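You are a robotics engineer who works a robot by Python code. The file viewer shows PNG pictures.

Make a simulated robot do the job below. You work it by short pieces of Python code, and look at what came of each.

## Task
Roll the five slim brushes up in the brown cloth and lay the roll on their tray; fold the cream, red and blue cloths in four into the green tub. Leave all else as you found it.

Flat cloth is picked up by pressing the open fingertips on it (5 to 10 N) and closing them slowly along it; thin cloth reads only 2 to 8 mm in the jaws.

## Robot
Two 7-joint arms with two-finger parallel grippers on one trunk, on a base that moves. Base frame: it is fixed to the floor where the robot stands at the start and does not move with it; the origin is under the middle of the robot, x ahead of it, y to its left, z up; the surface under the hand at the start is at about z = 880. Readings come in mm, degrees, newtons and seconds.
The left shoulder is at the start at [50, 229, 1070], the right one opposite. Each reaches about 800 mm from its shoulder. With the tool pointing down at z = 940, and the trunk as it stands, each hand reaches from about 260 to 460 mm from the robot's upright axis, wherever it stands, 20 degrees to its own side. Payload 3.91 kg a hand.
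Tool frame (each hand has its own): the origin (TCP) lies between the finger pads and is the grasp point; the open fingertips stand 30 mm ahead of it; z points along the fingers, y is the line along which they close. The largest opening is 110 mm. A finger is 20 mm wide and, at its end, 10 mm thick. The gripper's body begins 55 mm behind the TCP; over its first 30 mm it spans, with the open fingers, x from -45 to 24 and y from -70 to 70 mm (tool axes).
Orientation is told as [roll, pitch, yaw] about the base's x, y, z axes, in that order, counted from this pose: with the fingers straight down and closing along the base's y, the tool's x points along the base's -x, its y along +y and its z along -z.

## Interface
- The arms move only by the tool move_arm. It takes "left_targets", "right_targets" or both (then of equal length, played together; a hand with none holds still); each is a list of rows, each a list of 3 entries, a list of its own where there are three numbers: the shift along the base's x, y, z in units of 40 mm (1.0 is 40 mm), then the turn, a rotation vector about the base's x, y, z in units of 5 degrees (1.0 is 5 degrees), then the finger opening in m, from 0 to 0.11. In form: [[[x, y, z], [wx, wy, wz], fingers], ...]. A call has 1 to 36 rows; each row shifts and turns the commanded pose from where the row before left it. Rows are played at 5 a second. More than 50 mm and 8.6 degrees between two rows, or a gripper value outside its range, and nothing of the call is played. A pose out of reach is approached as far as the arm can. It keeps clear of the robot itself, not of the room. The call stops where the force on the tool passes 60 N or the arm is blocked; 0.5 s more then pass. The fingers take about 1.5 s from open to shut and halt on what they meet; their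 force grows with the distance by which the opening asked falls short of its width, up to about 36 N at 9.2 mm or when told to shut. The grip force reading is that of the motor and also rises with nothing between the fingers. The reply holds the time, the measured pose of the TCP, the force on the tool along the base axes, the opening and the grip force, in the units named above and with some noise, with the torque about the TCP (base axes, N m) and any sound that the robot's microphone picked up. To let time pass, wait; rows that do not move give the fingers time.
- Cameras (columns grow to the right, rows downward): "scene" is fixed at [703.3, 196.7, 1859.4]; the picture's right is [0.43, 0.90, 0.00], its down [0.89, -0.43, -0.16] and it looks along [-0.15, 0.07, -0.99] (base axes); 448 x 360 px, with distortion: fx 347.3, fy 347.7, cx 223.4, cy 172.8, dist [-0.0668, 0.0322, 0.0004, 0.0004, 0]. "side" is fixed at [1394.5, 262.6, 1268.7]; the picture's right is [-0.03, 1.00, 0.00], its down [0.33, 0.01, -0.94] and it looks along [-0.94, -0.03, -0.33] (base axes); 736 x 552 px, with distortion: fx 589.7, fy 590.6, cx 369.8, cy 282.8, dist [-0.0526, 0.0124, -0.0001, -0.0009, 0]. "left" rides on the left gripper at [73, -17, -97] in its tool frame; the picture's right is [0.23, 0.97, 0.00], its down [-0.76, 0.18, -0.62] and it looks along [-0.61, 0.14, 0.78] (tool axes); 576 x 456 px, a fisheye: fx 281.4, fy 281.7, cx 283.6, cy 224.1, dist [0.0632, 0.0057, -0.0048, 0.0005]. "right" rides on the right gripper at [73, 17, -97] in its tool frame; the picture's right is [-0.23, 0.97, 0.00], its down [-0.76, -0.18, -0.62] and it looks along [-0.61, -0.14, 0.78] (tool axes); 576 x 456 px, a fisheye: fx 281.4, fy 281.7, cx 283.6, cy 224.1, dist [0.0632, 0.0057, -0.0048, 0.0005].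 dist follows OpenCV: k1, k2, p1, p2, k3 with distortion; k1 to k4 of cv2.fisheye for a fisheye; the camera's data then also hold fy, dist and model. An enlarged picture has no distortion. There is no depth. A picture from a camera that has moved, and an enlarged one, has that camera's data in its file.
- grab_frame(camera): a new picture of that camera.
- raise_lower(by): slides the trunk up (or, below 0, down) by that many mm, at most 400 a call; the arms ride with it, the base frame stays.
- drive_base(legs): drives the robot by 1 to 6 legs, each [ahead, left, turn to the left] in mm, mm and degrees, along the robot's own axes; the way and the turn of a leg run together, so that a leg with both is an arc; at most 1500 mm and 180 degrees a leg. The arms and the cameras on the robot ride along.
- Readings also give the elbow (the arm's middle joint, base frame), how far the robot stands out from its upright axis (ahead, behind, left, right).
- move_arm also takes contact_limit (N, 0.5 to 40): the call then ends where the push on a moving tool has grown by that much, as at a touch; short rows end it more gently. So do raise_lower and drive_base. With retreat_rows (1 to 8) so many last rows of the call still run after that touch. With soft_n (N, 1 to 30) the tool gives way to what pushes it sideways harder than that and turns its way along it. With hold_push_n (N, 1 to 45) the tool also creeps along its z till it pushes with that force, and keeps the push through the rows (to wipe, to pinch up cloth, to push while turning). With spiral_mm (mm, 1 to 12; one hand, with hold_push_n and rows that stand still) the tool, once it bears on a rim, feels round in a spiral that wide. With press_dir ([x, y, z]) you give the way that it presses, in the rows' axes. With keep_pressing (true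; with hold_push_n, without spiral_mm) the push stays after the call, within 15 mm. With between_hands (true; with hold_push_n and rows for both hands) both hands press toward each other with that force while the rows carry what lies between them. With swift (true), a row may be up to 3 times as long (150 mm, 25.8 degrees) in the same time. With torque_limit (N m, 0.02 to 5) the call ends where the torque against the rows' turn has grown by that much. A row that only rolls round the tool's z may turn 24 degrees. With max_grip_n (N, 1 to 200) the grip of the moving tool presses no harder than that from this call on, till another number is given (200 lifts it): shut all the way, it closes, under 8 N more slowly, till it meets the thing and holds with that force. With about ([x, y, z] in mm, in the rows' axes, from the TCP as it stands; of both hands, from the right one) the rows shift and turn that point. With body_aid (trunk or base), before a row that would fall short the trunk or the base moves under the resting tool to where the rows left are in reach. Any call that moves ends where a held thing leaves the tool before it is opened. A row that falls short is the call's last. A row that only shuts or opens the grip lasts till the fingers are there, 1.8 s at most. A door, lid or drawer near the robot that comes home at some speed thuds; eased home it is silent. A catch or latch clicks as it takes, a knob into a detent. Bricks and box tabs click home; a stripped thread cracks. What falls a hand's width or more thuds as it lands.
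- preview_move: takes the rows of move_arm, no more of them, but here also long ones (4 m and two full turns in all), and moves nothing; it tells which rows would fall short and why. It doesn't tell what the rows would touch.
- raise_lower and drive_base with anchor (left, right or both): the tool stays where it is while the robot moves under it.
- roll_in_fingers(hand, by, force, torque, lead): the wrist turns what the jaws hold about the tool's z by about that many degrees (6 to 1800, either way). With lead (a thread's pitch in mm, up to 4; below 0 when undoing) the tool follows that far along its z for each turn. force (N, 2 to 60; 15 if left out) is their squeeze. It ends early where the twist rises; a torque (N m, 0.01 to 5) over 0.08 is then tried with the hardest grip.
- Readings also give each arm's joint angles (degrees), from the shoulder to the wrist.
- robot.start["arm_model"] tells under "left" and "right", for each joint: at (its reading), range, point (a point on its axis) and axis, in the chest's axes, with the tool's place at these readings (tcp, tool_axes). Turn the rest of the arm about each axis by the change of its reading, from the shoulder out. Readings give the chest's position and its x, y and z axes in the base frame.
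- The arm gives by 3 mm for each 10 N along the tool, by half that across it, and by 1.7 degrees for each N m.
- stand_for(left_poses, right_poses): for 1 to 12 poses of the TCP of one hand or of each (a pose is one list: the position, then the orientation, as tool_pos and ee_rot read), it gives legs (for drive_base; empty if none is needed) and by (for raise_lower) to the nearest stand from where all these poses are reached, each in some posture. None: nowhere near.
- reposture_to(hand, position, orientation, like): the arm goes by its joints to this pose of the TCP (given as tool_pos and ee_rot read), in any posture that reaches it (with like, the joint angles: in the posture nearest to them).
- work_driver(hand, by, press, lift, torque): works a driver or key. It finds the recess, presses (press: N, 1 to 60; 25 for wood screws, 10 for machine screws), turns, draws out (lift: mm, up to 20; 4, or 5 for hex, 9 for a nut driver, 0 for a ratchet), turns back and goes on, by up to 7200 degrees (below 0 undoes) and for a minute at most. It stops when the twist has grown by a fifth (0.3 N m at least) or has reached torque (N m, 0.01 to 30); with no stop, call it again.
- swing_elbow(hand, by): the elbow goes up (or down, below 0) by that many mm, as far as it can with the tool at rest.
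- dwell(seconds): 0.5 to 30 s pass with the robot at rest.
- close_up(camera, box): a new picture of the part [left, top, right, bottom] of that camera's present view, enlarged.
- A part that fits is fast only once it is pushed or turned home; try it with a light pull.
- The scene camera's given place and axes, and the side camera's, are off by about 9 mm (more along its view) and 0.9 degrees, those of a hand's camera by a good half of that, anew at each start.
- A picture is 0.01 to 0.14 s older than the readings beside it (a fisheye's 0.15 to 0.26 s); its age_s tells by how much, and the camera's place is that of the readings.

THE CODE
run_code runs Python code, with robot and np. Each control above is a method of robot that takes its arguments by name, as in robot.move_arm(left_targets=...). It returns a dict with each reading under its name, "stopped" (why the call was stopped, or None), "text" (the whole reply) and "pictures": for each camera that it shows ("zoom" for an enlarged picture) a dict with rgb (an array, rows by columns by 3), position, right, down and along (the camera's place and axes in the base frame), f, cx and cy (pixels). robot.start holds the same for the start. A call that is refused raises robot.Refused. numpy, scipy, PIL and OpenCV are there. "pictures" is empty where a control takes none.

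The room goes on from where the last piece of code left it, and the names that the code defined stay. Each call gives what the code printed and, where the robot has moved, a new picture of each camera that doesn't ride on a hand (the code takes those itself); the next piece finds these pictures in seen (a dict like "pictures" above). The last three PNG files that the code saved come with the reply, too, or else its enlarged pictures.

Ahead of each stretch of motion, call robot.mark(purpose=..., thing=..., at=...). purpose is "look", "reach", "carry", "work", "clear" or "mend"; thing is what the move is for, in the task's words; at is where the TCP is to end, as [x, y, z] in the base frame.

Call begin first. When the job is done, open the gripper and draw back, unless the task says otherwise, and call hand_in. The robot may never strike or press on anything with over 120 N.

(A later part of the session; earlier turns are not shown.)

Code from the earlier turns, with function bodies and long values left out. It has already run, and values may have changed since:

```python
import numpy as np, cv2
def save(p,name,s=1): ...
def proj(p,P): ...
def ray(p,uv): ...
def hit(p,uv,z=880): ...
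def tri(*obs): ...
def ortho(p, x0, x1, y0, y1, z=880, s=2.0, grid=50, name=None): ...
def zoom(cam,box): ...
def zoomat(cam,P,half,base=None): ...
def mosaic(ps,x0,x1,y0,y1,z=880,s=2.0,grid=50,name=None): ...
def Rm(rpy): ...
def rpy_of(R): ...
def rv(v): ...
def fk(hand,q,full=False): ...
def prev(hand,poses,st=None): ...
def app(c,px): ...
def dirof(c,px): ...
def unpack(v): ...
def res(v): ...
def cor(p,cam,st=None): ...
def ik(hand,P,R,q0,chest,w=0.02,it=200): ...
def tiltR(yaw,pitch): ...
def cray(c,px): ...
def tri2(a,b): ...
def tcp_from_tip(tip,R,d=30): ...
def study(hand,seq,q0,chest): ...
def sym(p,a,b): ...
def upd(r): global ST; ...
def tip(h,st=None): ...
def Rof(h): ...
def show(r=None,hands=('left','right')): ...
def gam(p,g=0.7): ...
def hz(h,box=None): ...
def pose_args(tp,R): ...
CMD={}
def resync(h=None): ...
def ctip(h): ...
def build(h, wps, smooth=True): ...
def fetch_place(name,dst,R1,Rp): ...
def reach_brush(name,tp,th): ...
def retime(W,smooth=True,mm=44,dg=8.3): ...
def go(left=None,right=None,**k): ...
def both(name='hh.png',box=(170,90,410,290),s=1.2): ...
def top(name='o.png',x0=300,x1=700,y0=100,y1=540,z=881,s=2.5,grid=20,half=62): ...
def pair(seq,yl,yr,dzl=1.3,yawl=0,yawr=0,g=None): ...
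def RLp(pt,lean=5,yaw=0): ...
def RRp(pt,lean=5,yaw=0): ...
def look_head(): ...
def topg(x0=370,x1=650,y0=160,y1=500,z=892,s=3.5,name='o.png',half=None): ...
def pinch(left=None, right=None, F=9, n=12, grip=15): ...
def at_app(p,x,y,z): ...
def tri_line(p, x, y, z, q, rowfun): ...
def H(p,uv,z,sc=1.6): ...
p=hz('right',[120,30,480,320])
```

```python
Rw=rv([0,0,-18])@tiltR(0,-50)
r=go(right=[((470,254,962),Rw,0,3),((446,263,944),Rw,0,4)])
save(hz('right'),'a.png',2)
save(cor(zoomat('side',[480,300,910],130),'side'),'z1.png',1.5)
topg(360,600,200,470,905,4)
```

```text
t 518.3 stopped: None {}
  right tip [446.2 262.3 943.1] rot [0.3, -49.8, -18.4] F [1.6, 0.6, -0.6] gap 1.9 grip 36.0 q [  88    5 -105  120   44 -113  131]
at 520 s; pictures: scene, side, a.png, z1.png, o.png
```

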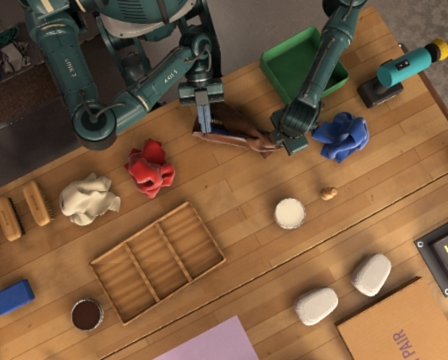

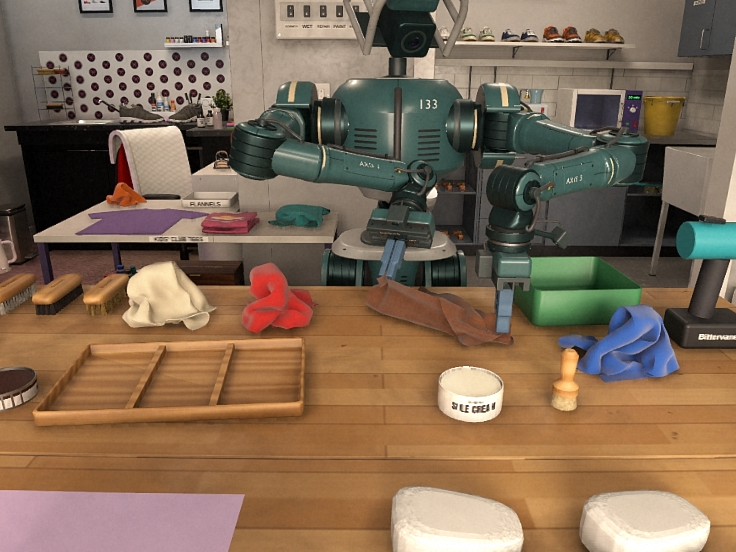

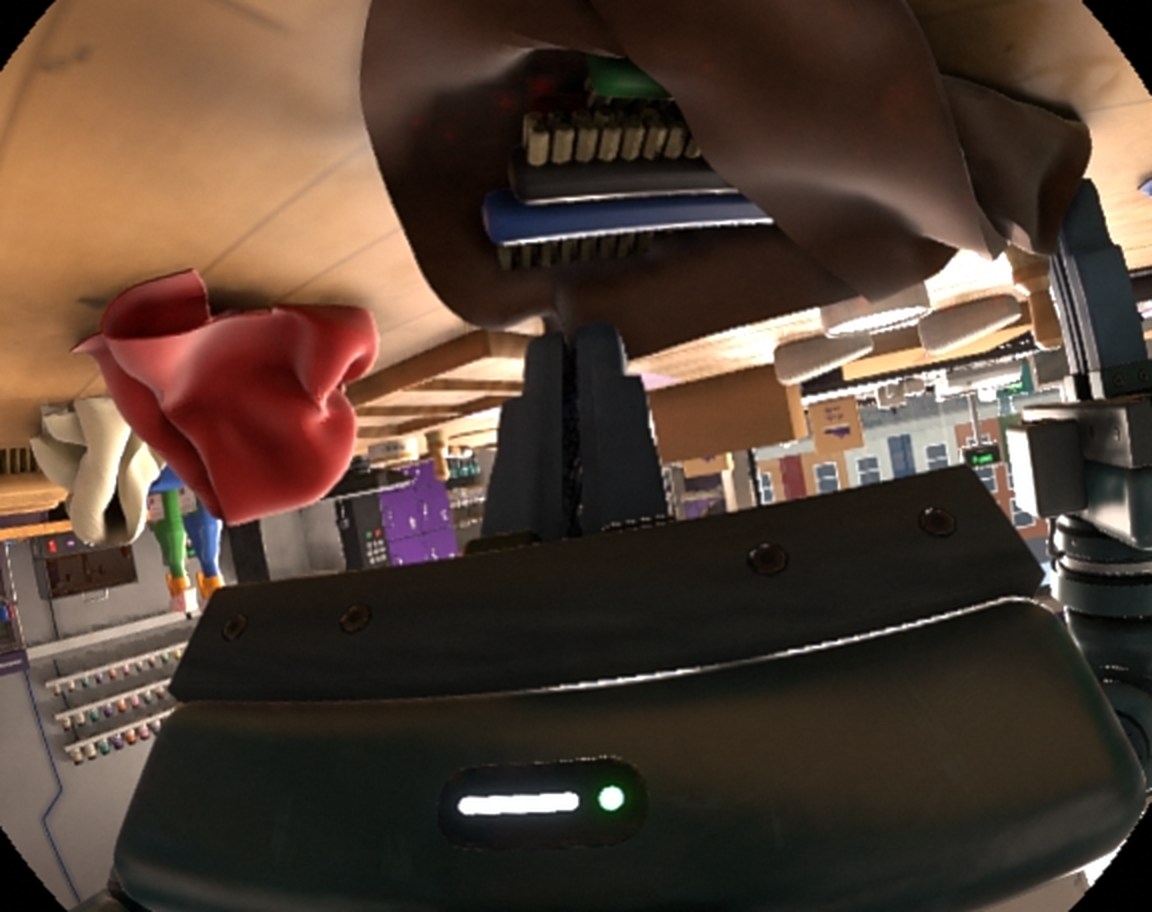

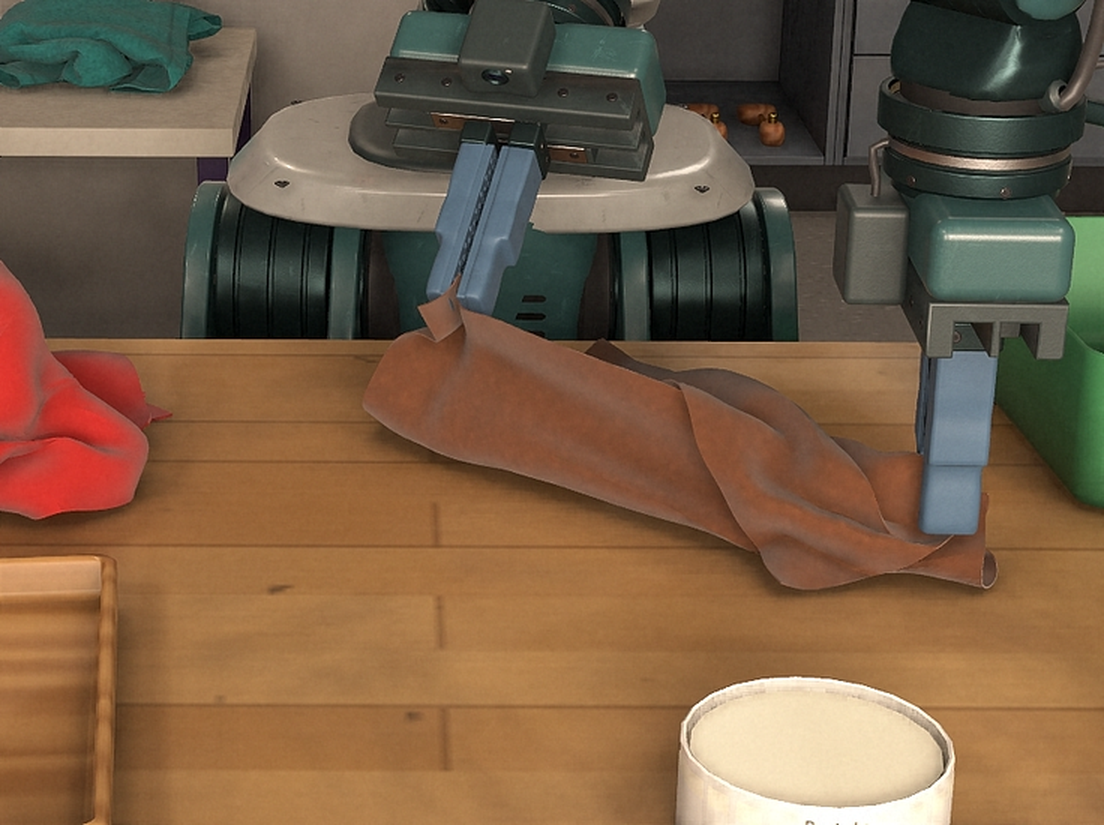

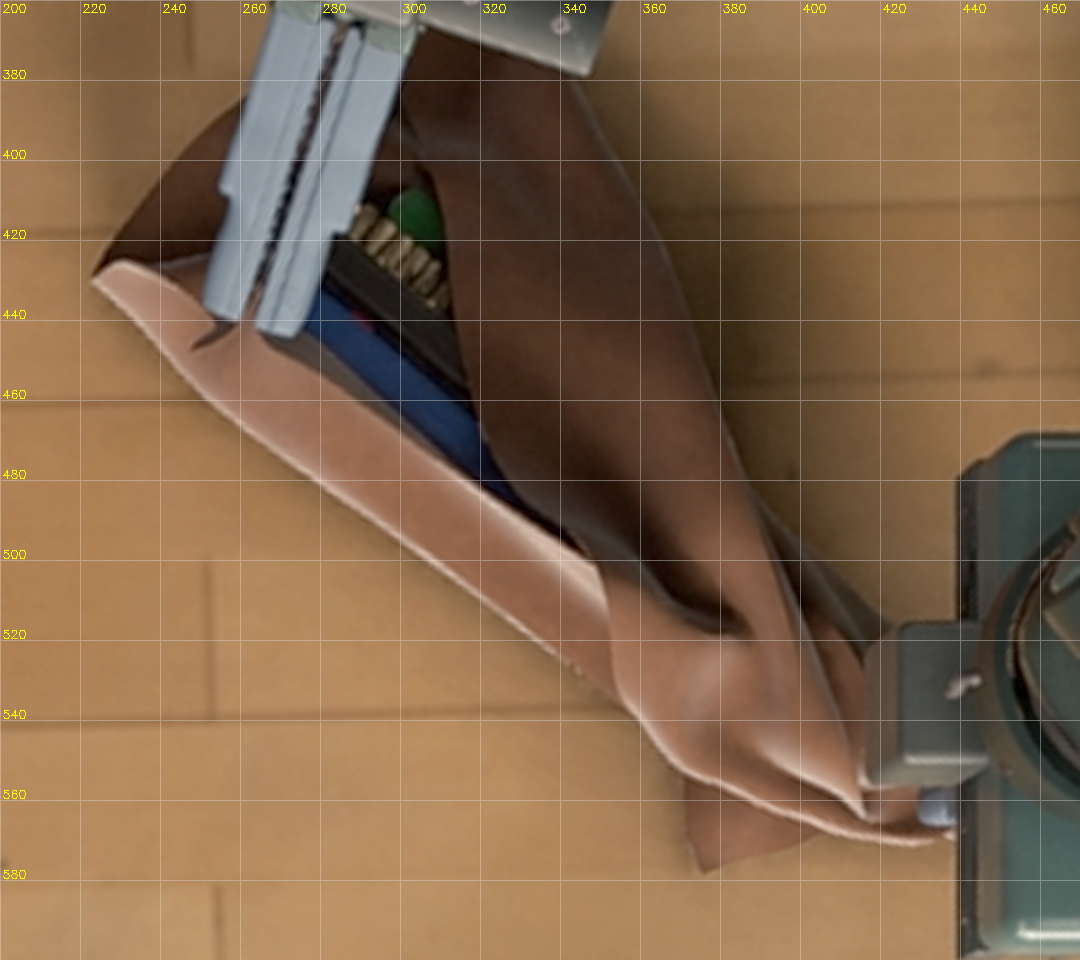

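```python
p=hz('right')
def dist_pair(p,a,b,L):
    o,d1=ray(p,a); o,d2=ray(p,b)
    d1=d1/np.linalg.norm(d1); d2=d2/np.linalg.norm(d2)
    ang=np.arccos(d1@d2); D=L/ang
    return np.round(o+D*d1,1),np.round(o+D*d2,1)
try:
    print(dist_pair(p,(537/2,140/2),(674/2,135/2),33.7))
except Exception as e: print(e, ray(p,(10,10)))
Rw=rv([0,0,-20])@tiltR(0,-56)
r=go(right=[((436,268,930),Rw,0,5)])
save(hz('right'),'a.png',2)
save(cor(zoomat('side',[480,300,910],130),'side'),'z1.png',1.5)
topg(360,600,200,470,905,4)
```

```text
too many values to unpack (expected 2) [ 0.1 -0.7 -0.7]
t 521.8 stopped: None {}
  right tip [435.8 267.8 929.3] rot [0.6, -55.9, -20.8] F [1.3, 0.3, -0.9] gap 1.9 grip 36.4 q [  91   -4 -115  117   46 -113  143]
at 523 s; pictures: scene, side, a.png, z1.png, o.png
```

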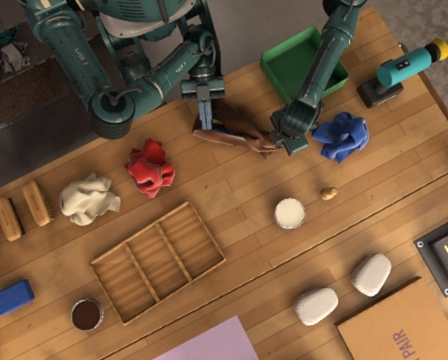

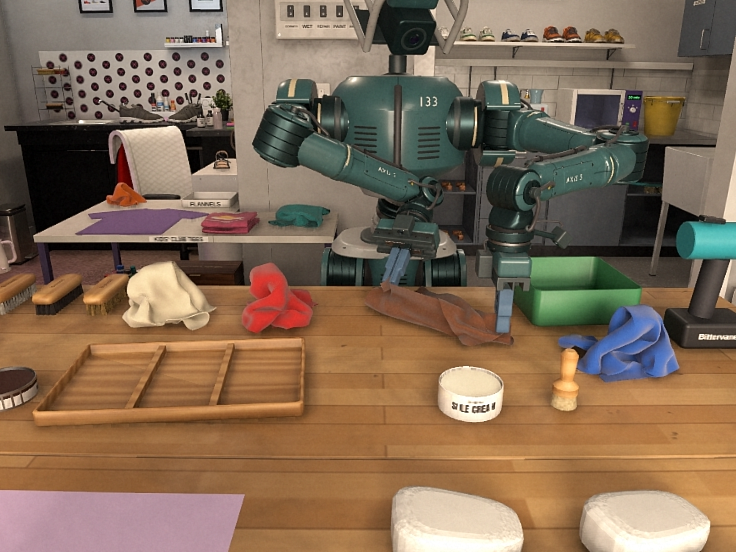

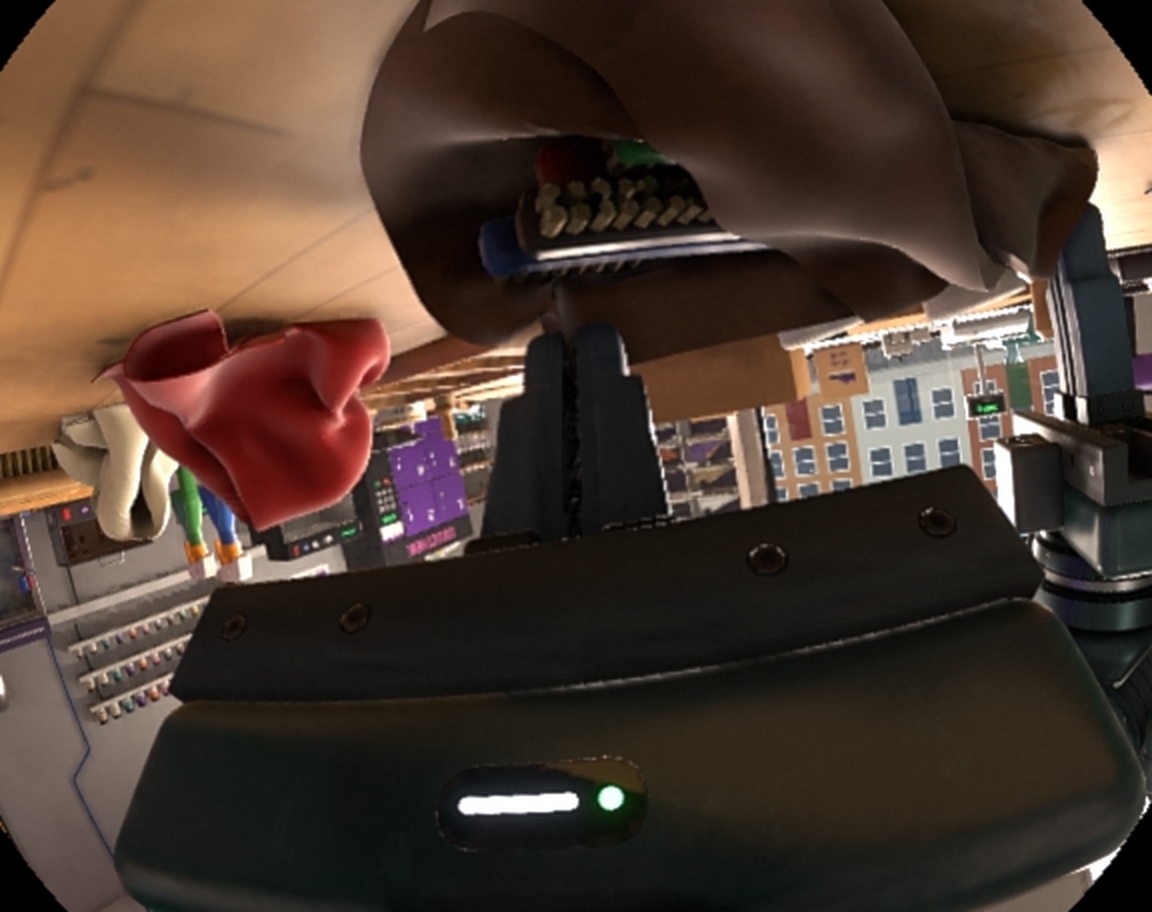

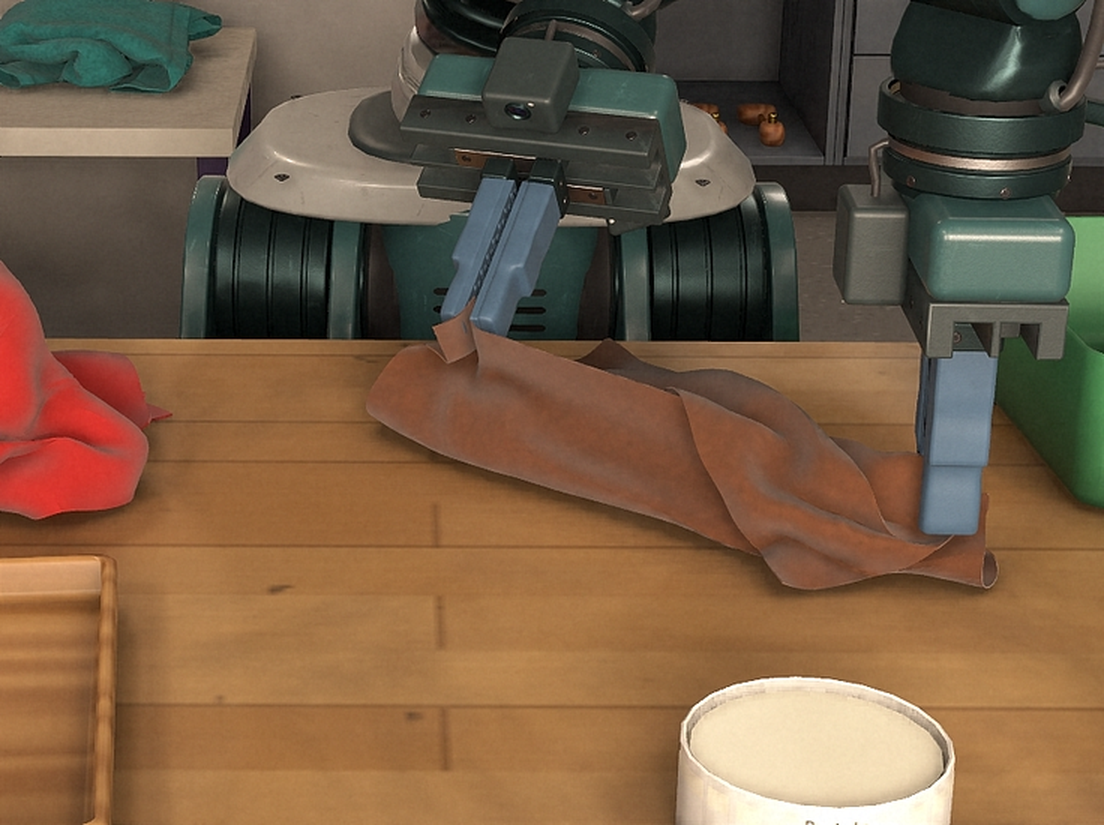

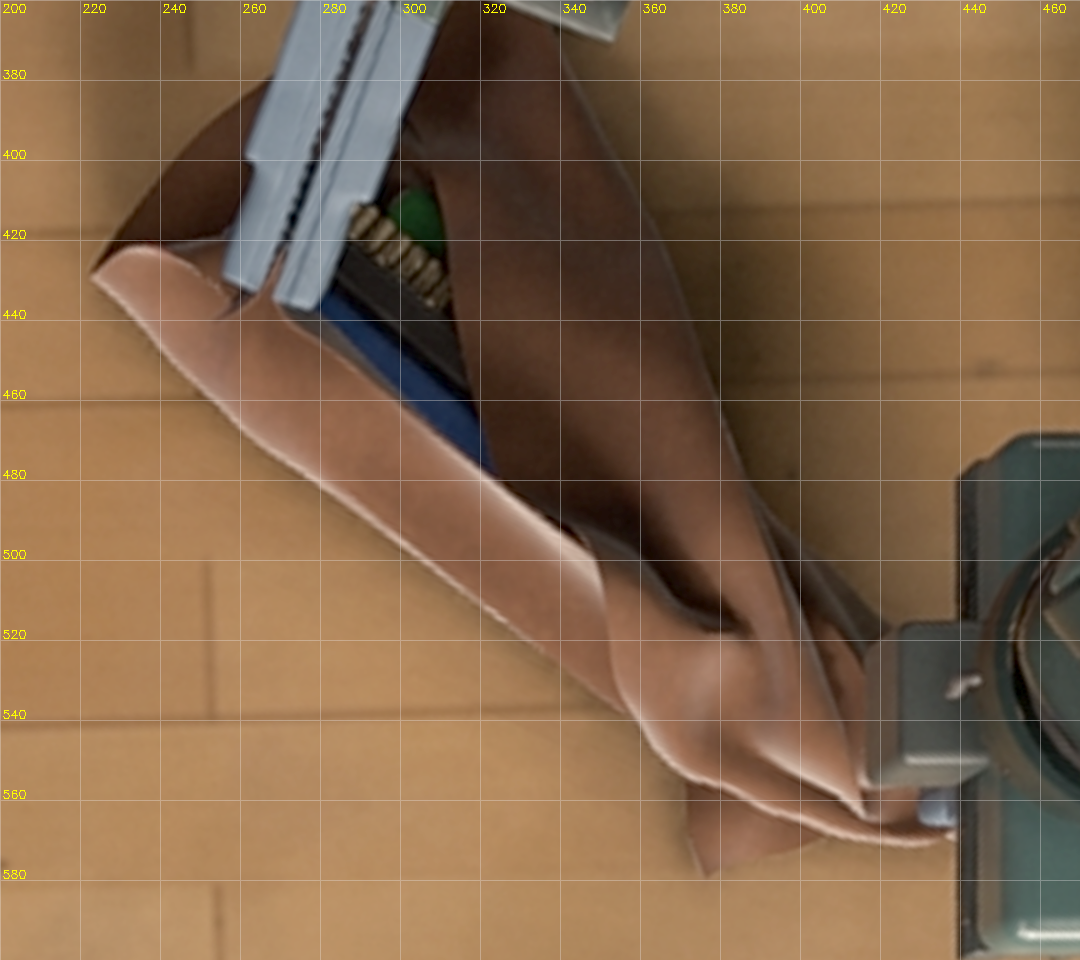

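```python
r=go(right=[((428,274,926),Rw,0,3),((426,275,926),Rw,18,2)])
robot.mark(purpose='clear', thing='brown cloth', at=[410,255,1010])
r=go(right=[((408,282,945),Rw,24,3),((410,250,985),tiltR(10,-15),40,7)])
save(hz('right'),'a.png',2)
save(cor(zoomat('side',[480,300,910],130),'side'),'z1.png',1.5)
topg(310,600,180,470,900,3.5)
```

```text
t 524.0 stopped: None {}
  right tip [426.4 274.2 925.6] rot [0.6, -56.1, -20.8] F [0.1, -0.9, -0.5] gap 18.5 grip 0.0 q [  94   -8 -118  117   51 -111  148]
t 527.0 stopped: None {}
  right tip [409.8 249.7 985. ] rot [-2.6, -14.9, 10.1] F [-0.2, -0.2, -0.3] gap 40.5 grip 0.1 q [ 106   22 -100  122   86  -81   91]
at 527 s; pictures: scene, side, a.png, z1.png, o.png
```

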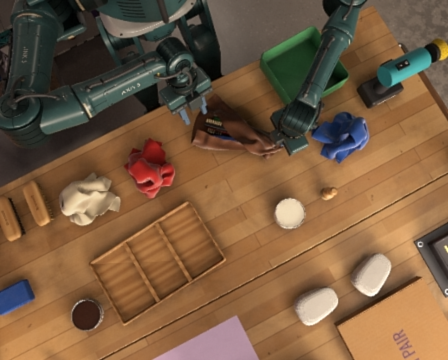

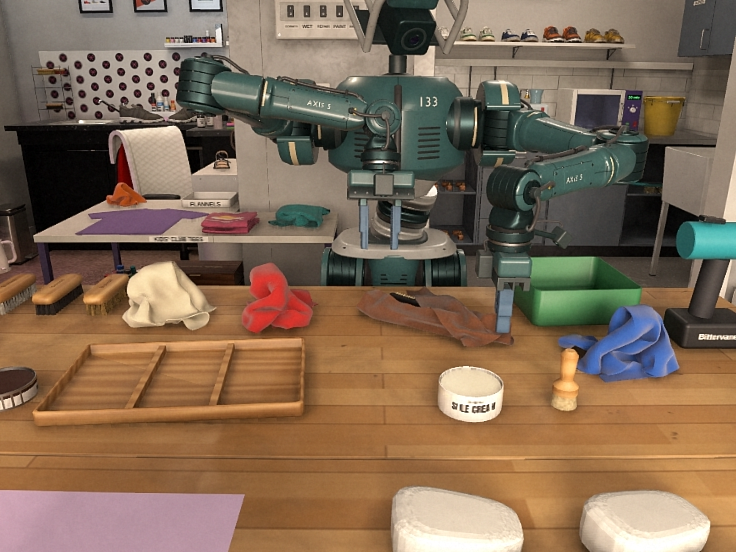

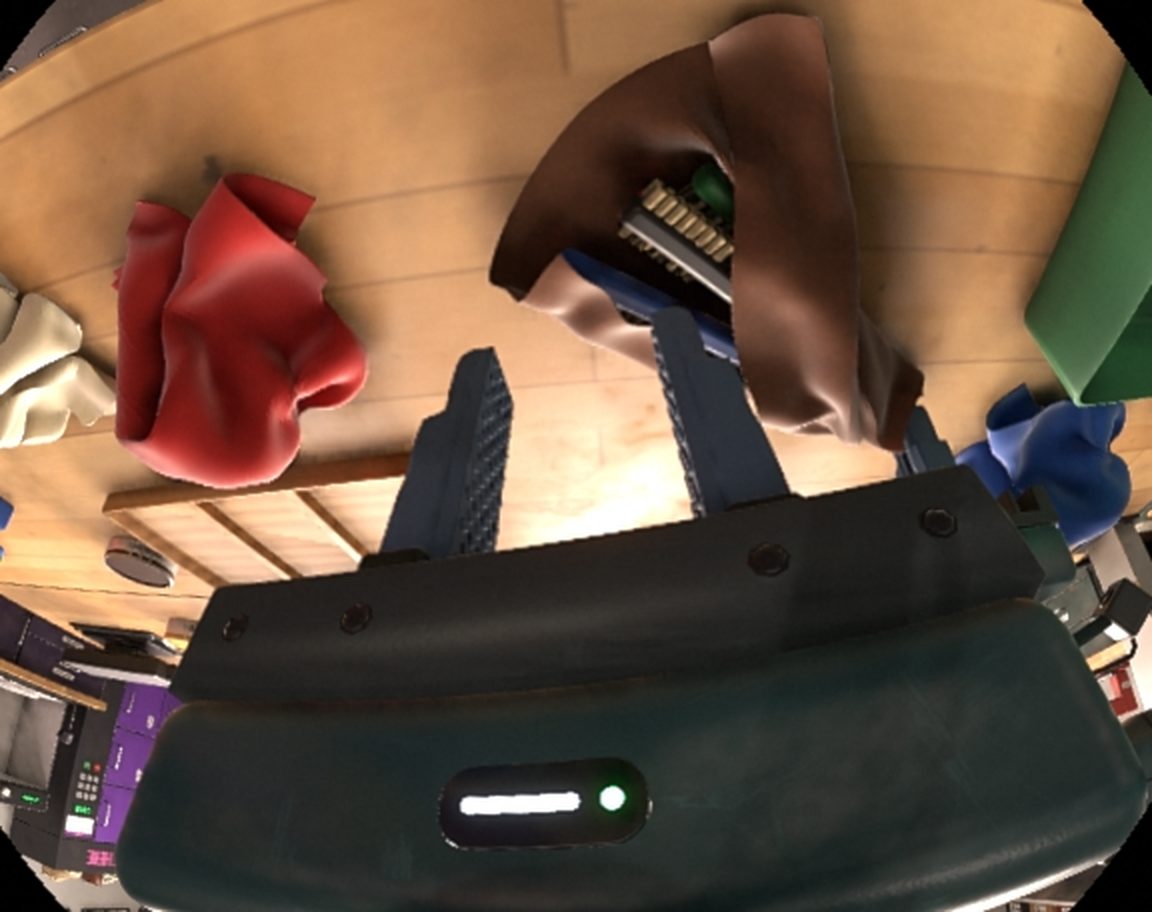

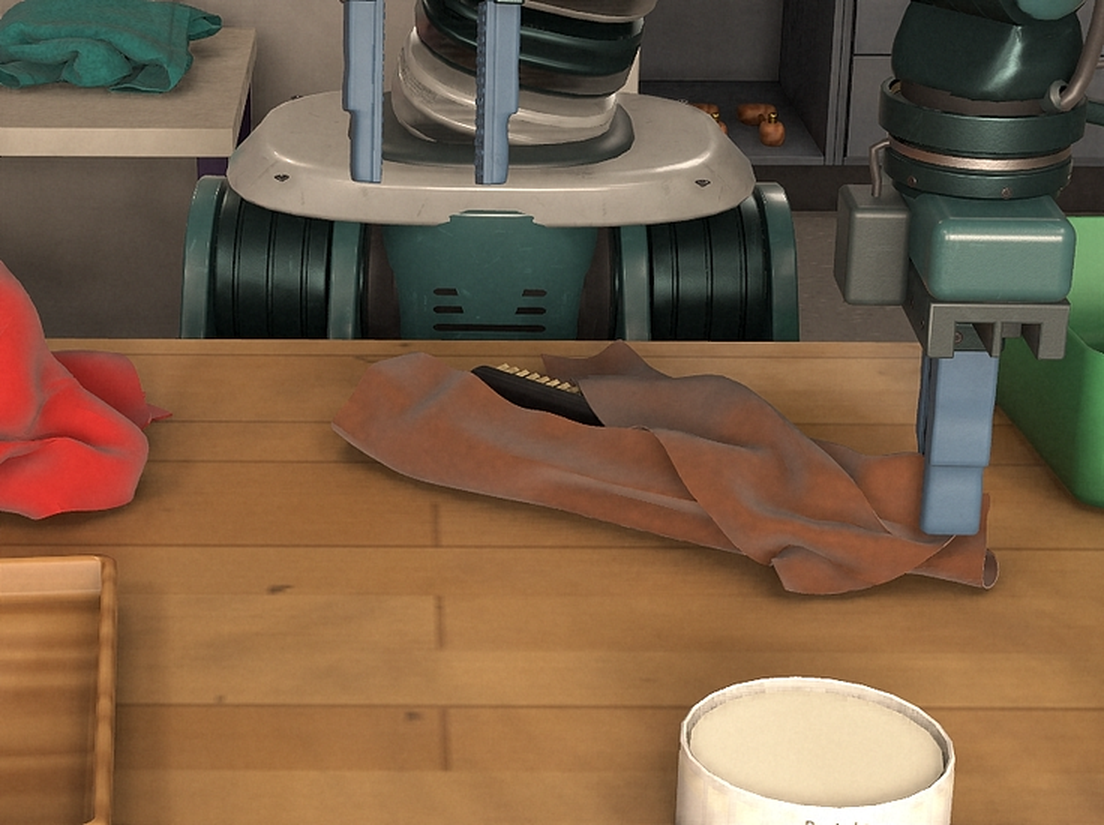

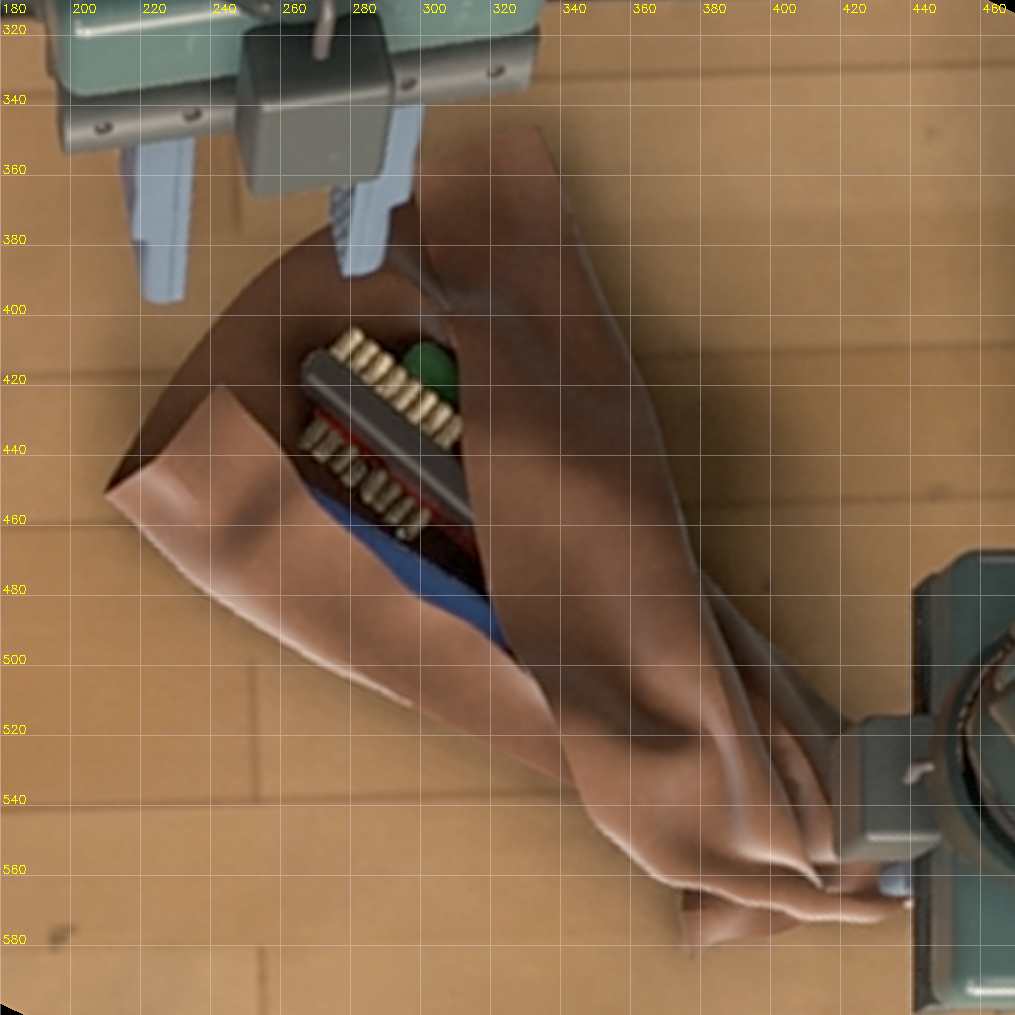

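```python
robot.mark(purpose='reach', thing='brown cloth', at=[362,328,913])
r=go(right=[((368,322,930),tiltR(20,0),44,6)])
p=hz('right',[120,60,480,320]); save(p,'a.png',1.6)
mosaic([hz('right')],310,450,250,400,884,6,10,'m.png')
save(cor(zoomat('side',[370,320,890],70),'side'),'z1.png',1.5)
```

```text
t 528.7 stopped: None {}
  right tip [367.5 321.6 929.6] rot [-0.1, 0.3, 19.9] F [0.3, -0.2, -0.2] gap 43.5 grip 0.1 q [  96    8 -100  108   94  -79   79]
at 530 s; pictures: scene, side, a.png, m.png, z1.png
```

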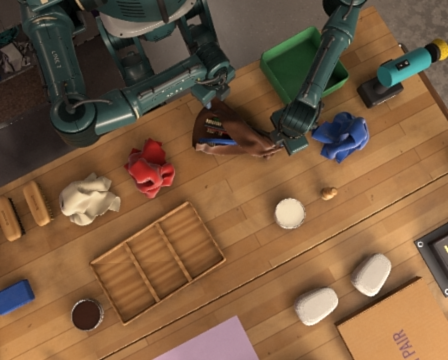

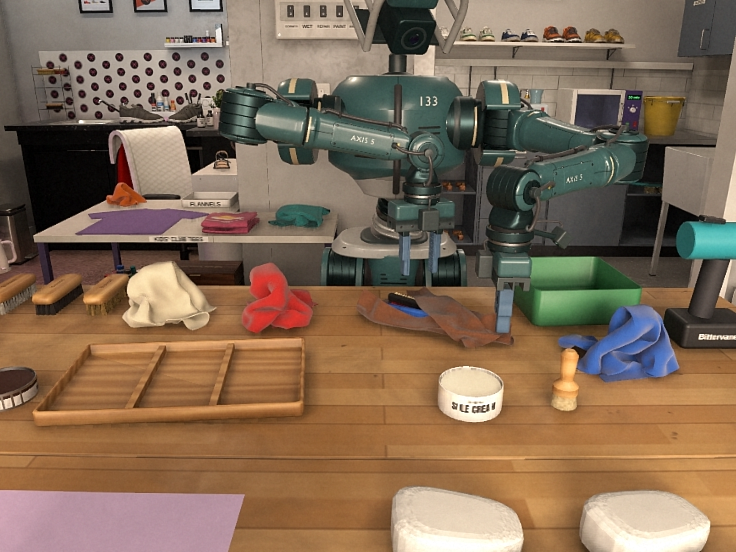

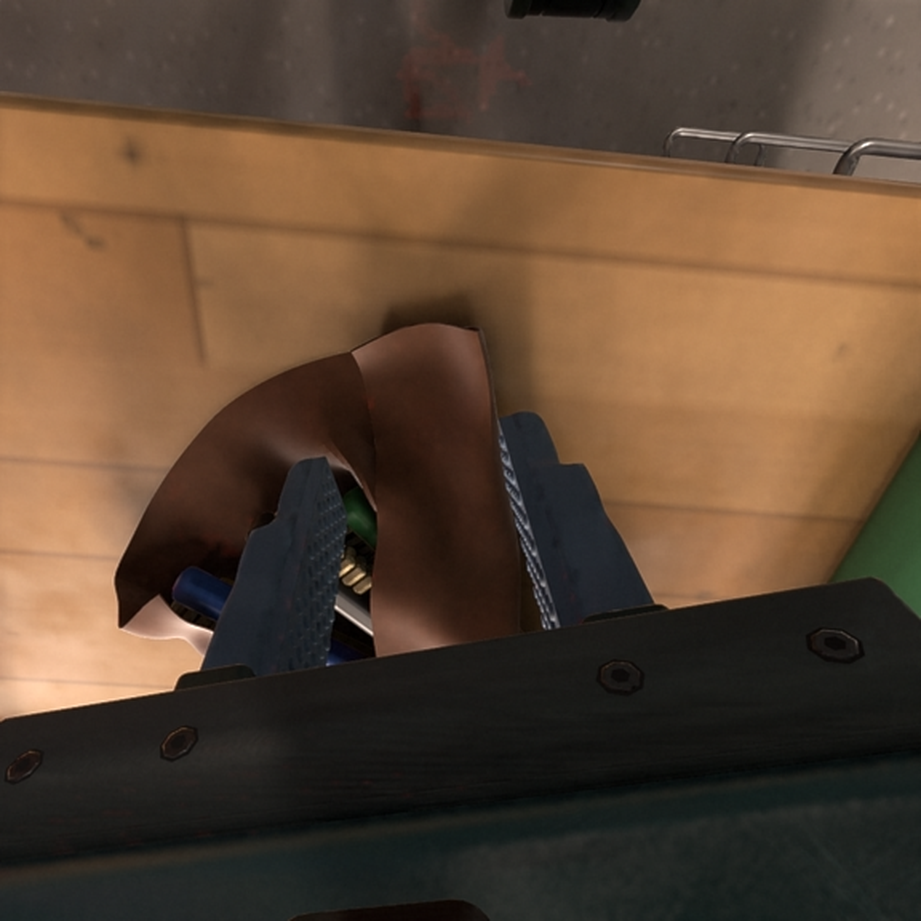

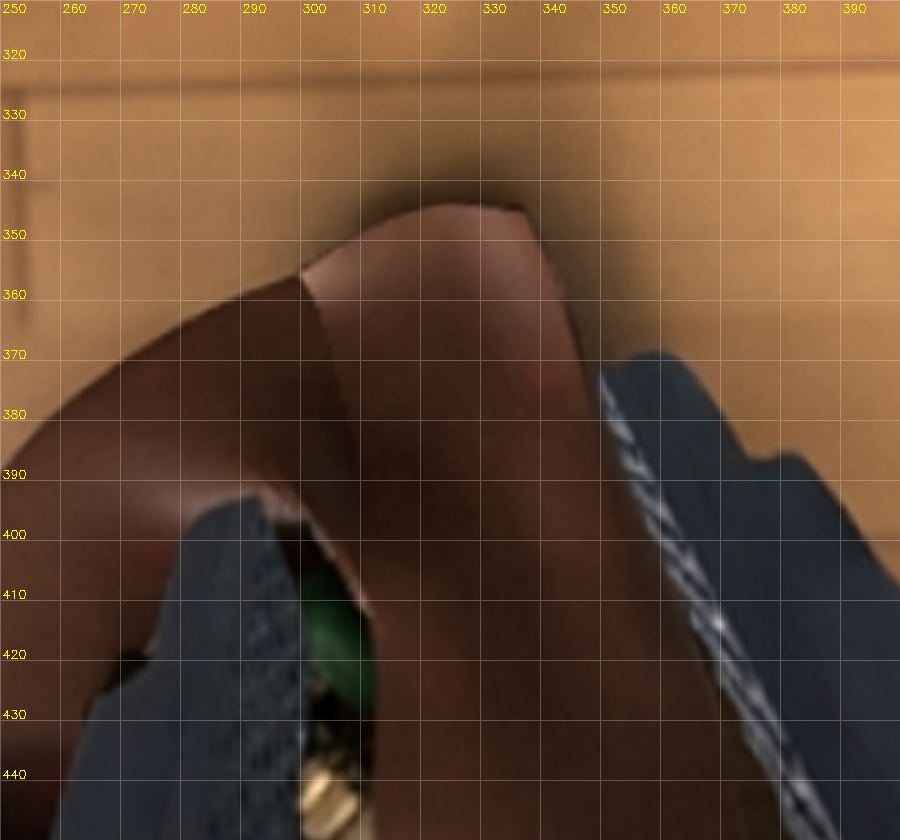

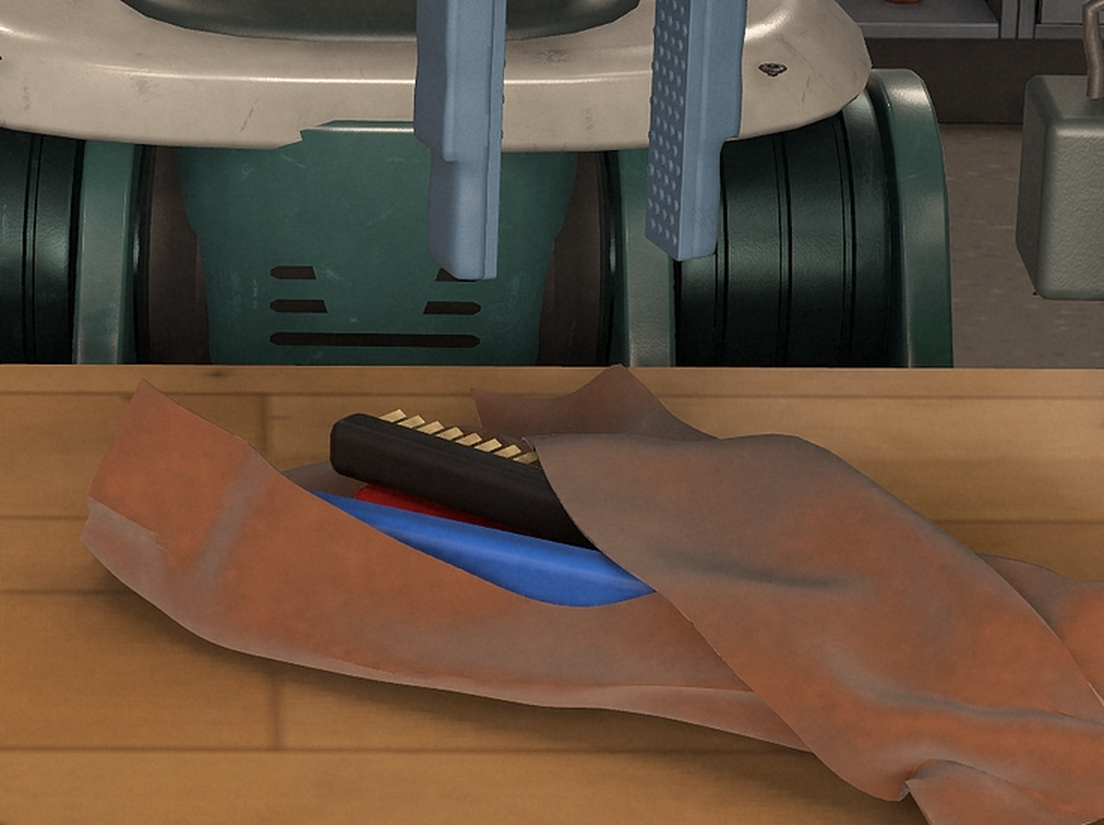

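```python
r=go(right=[((357,331,892),tiltR(18,0),38,4),((357,331,881.5),tiltR(18,0),38,2),((358,327,881.2),None,0,1)])
p=hz('right',[120,60,480,320]); save(p,'a.png',1.6)
topg(310,600,180,470,900,3.5)
```

```text
t 531.7 stopped: None {}
  right tip [357.5 325.9 881.2] rot [-0.1, 0.2, 17.6] F [-0.2, -0.1, 0.2] gap 2.0 grip 22.7 q [  92    6 -105  107   87  -76   84]
at 532 s; pictures: scene, side, a.png, o.png
```

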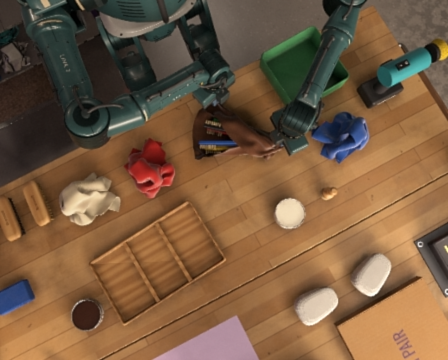

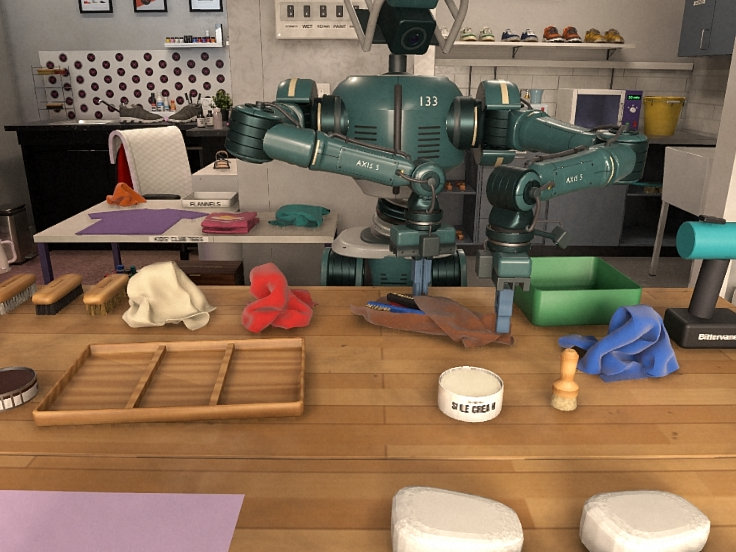

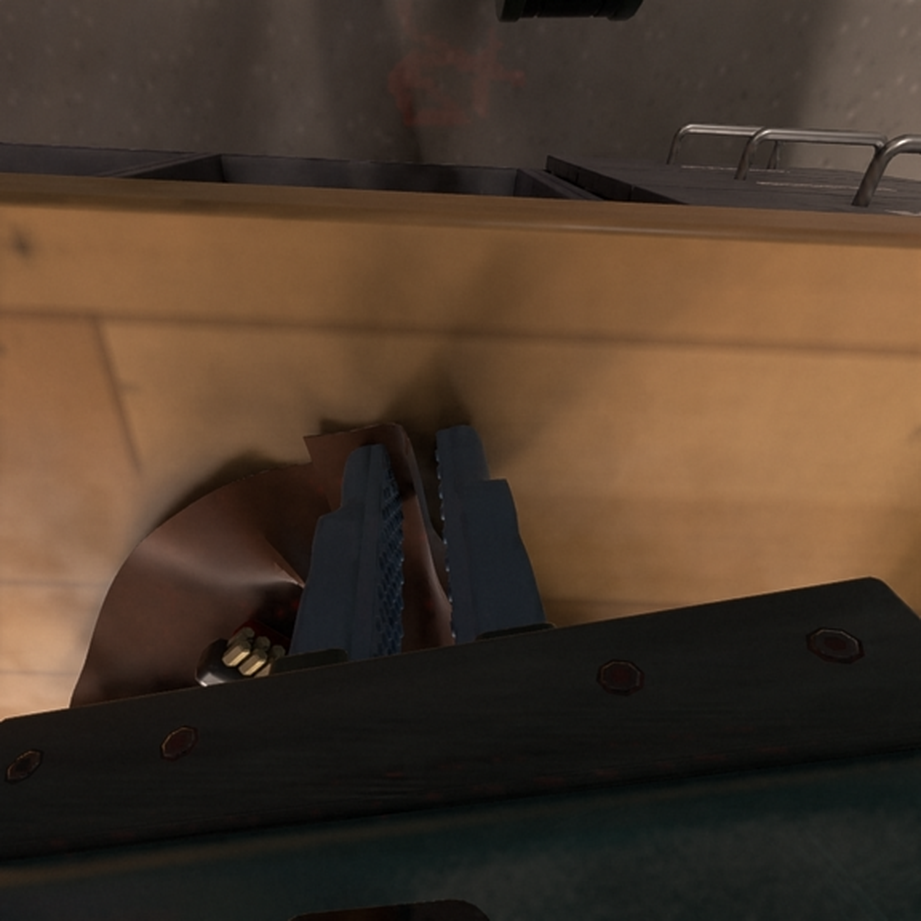

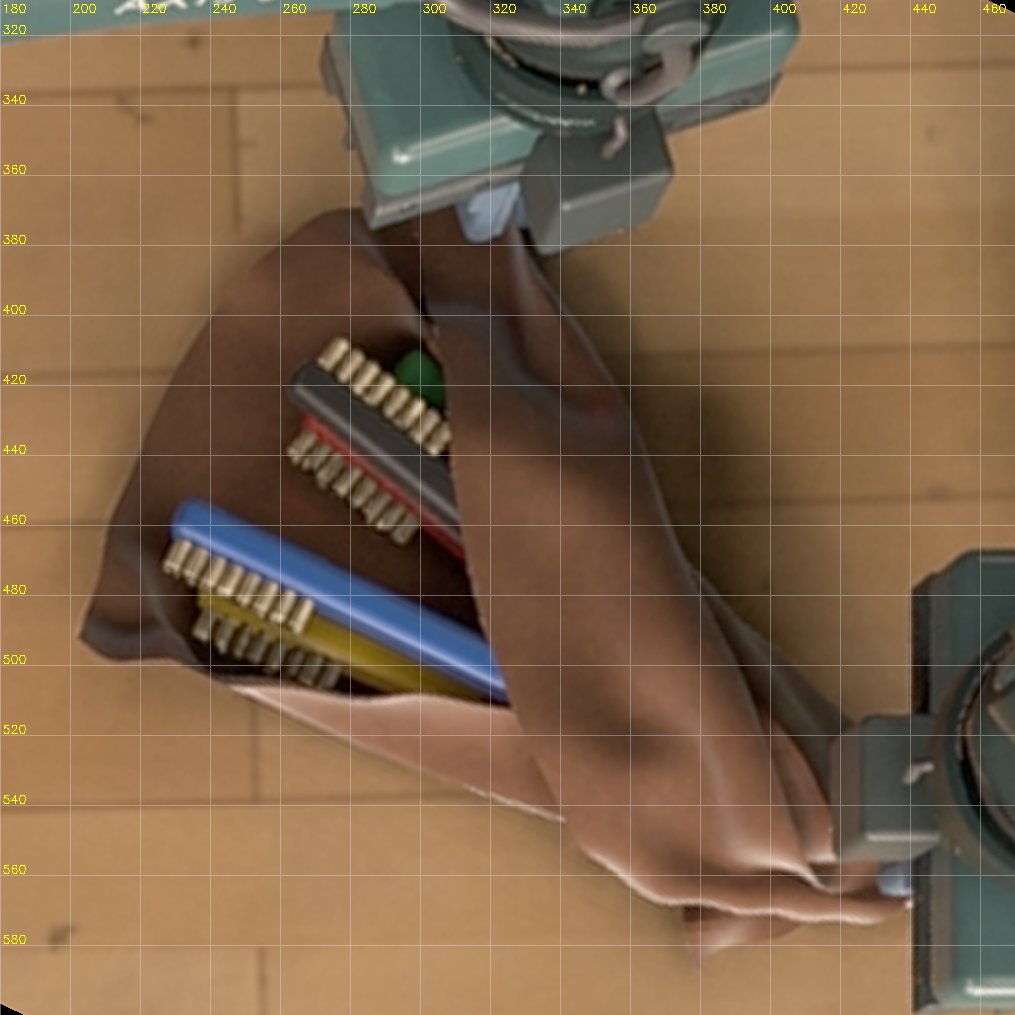

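```python
topg(310,620,170,470,890,3.3)
save(cor(zoomat('side',[480,300,900],130),'side'),'z1.png',1.5)
```

```text
at 534 s; pictures: o.png, z1.png
```

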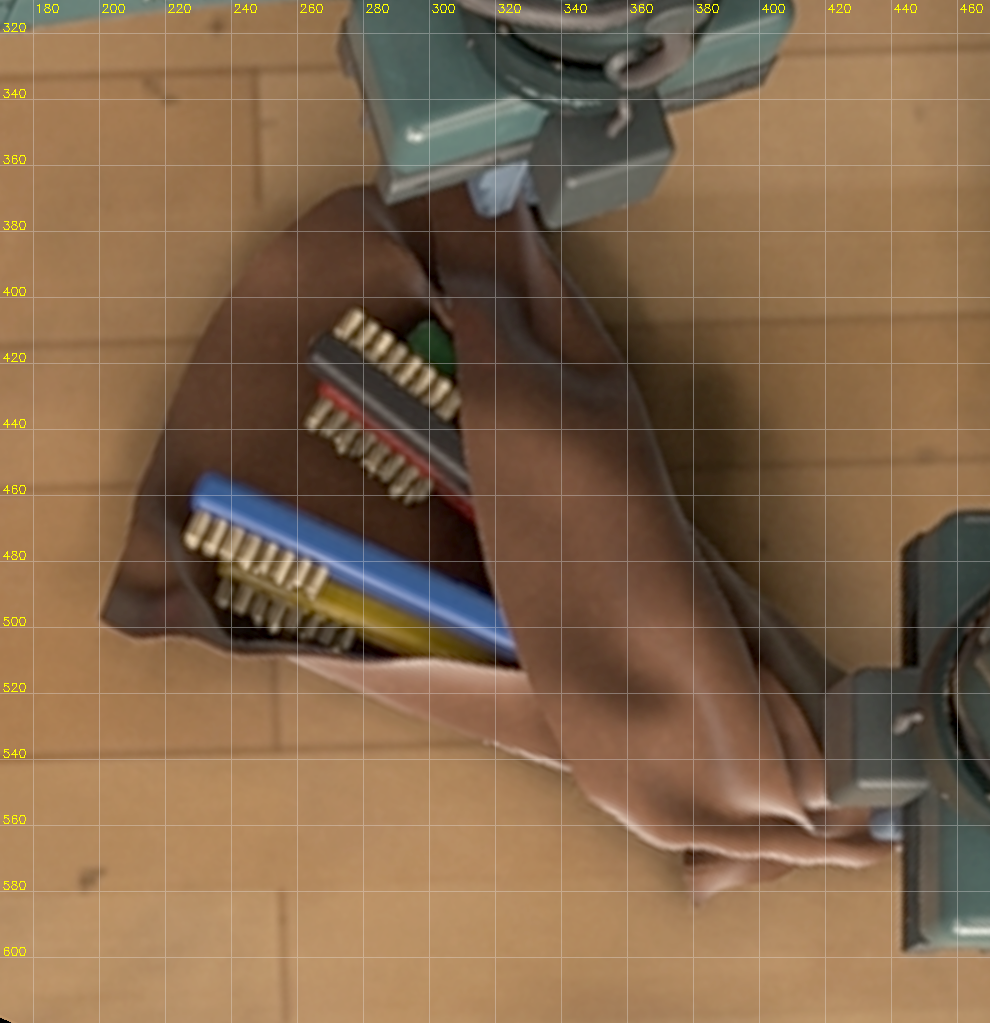

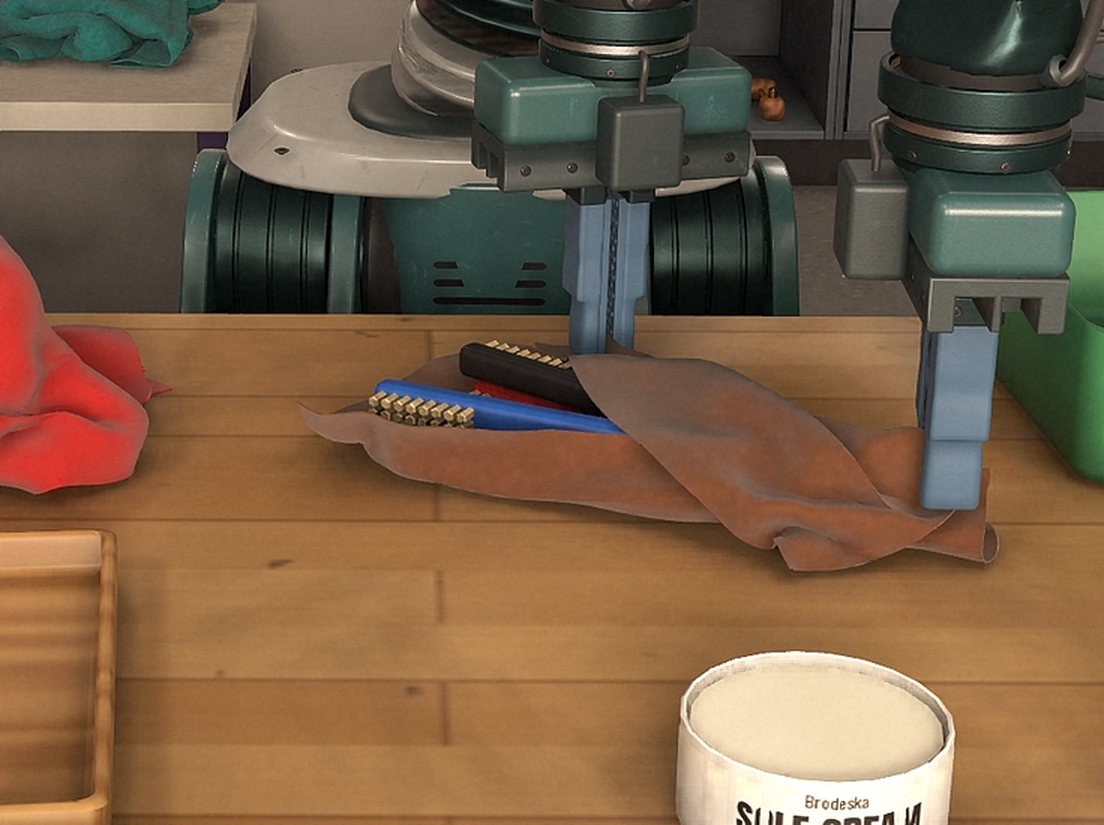

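```python
resync(); CMD['left'][2]=0; CMD['right'][2]=0
L=tip('left')
def pol(a,r,z): return (L[0]-r*np.sin(np.radians(a)), L[1]-r*np.cos(np.radians(a)), z)
robot.mark(purpose='work', thing='brown cloth', at=[547,192,930])
r=go(right=[(pol(55,234,925),tiltR(24,0),0,4),(pol(45,234,968),tiltR(34,0),0,4),(pol(37,228,995),tiltR(42,0),0,4)])
topg(330,620,170,470,895,3.3)
save(cor(zoomat('side',[480,300,920],130),'side'),'z1.png',1.5)
save(hz('right'),'a.png',2)
```

```text
t 536.5 stopped: None {}
  right tip [419.1 258.  995. ] rot [0.1, -0.2, 42.2] F [0.0, 0.0, -0.7] gap 1.9 grip 35.7 q [101  21 -95 108 100 -86  44]
at 537 s; pictures: scene, side, o.png, z1.png, a.png
```

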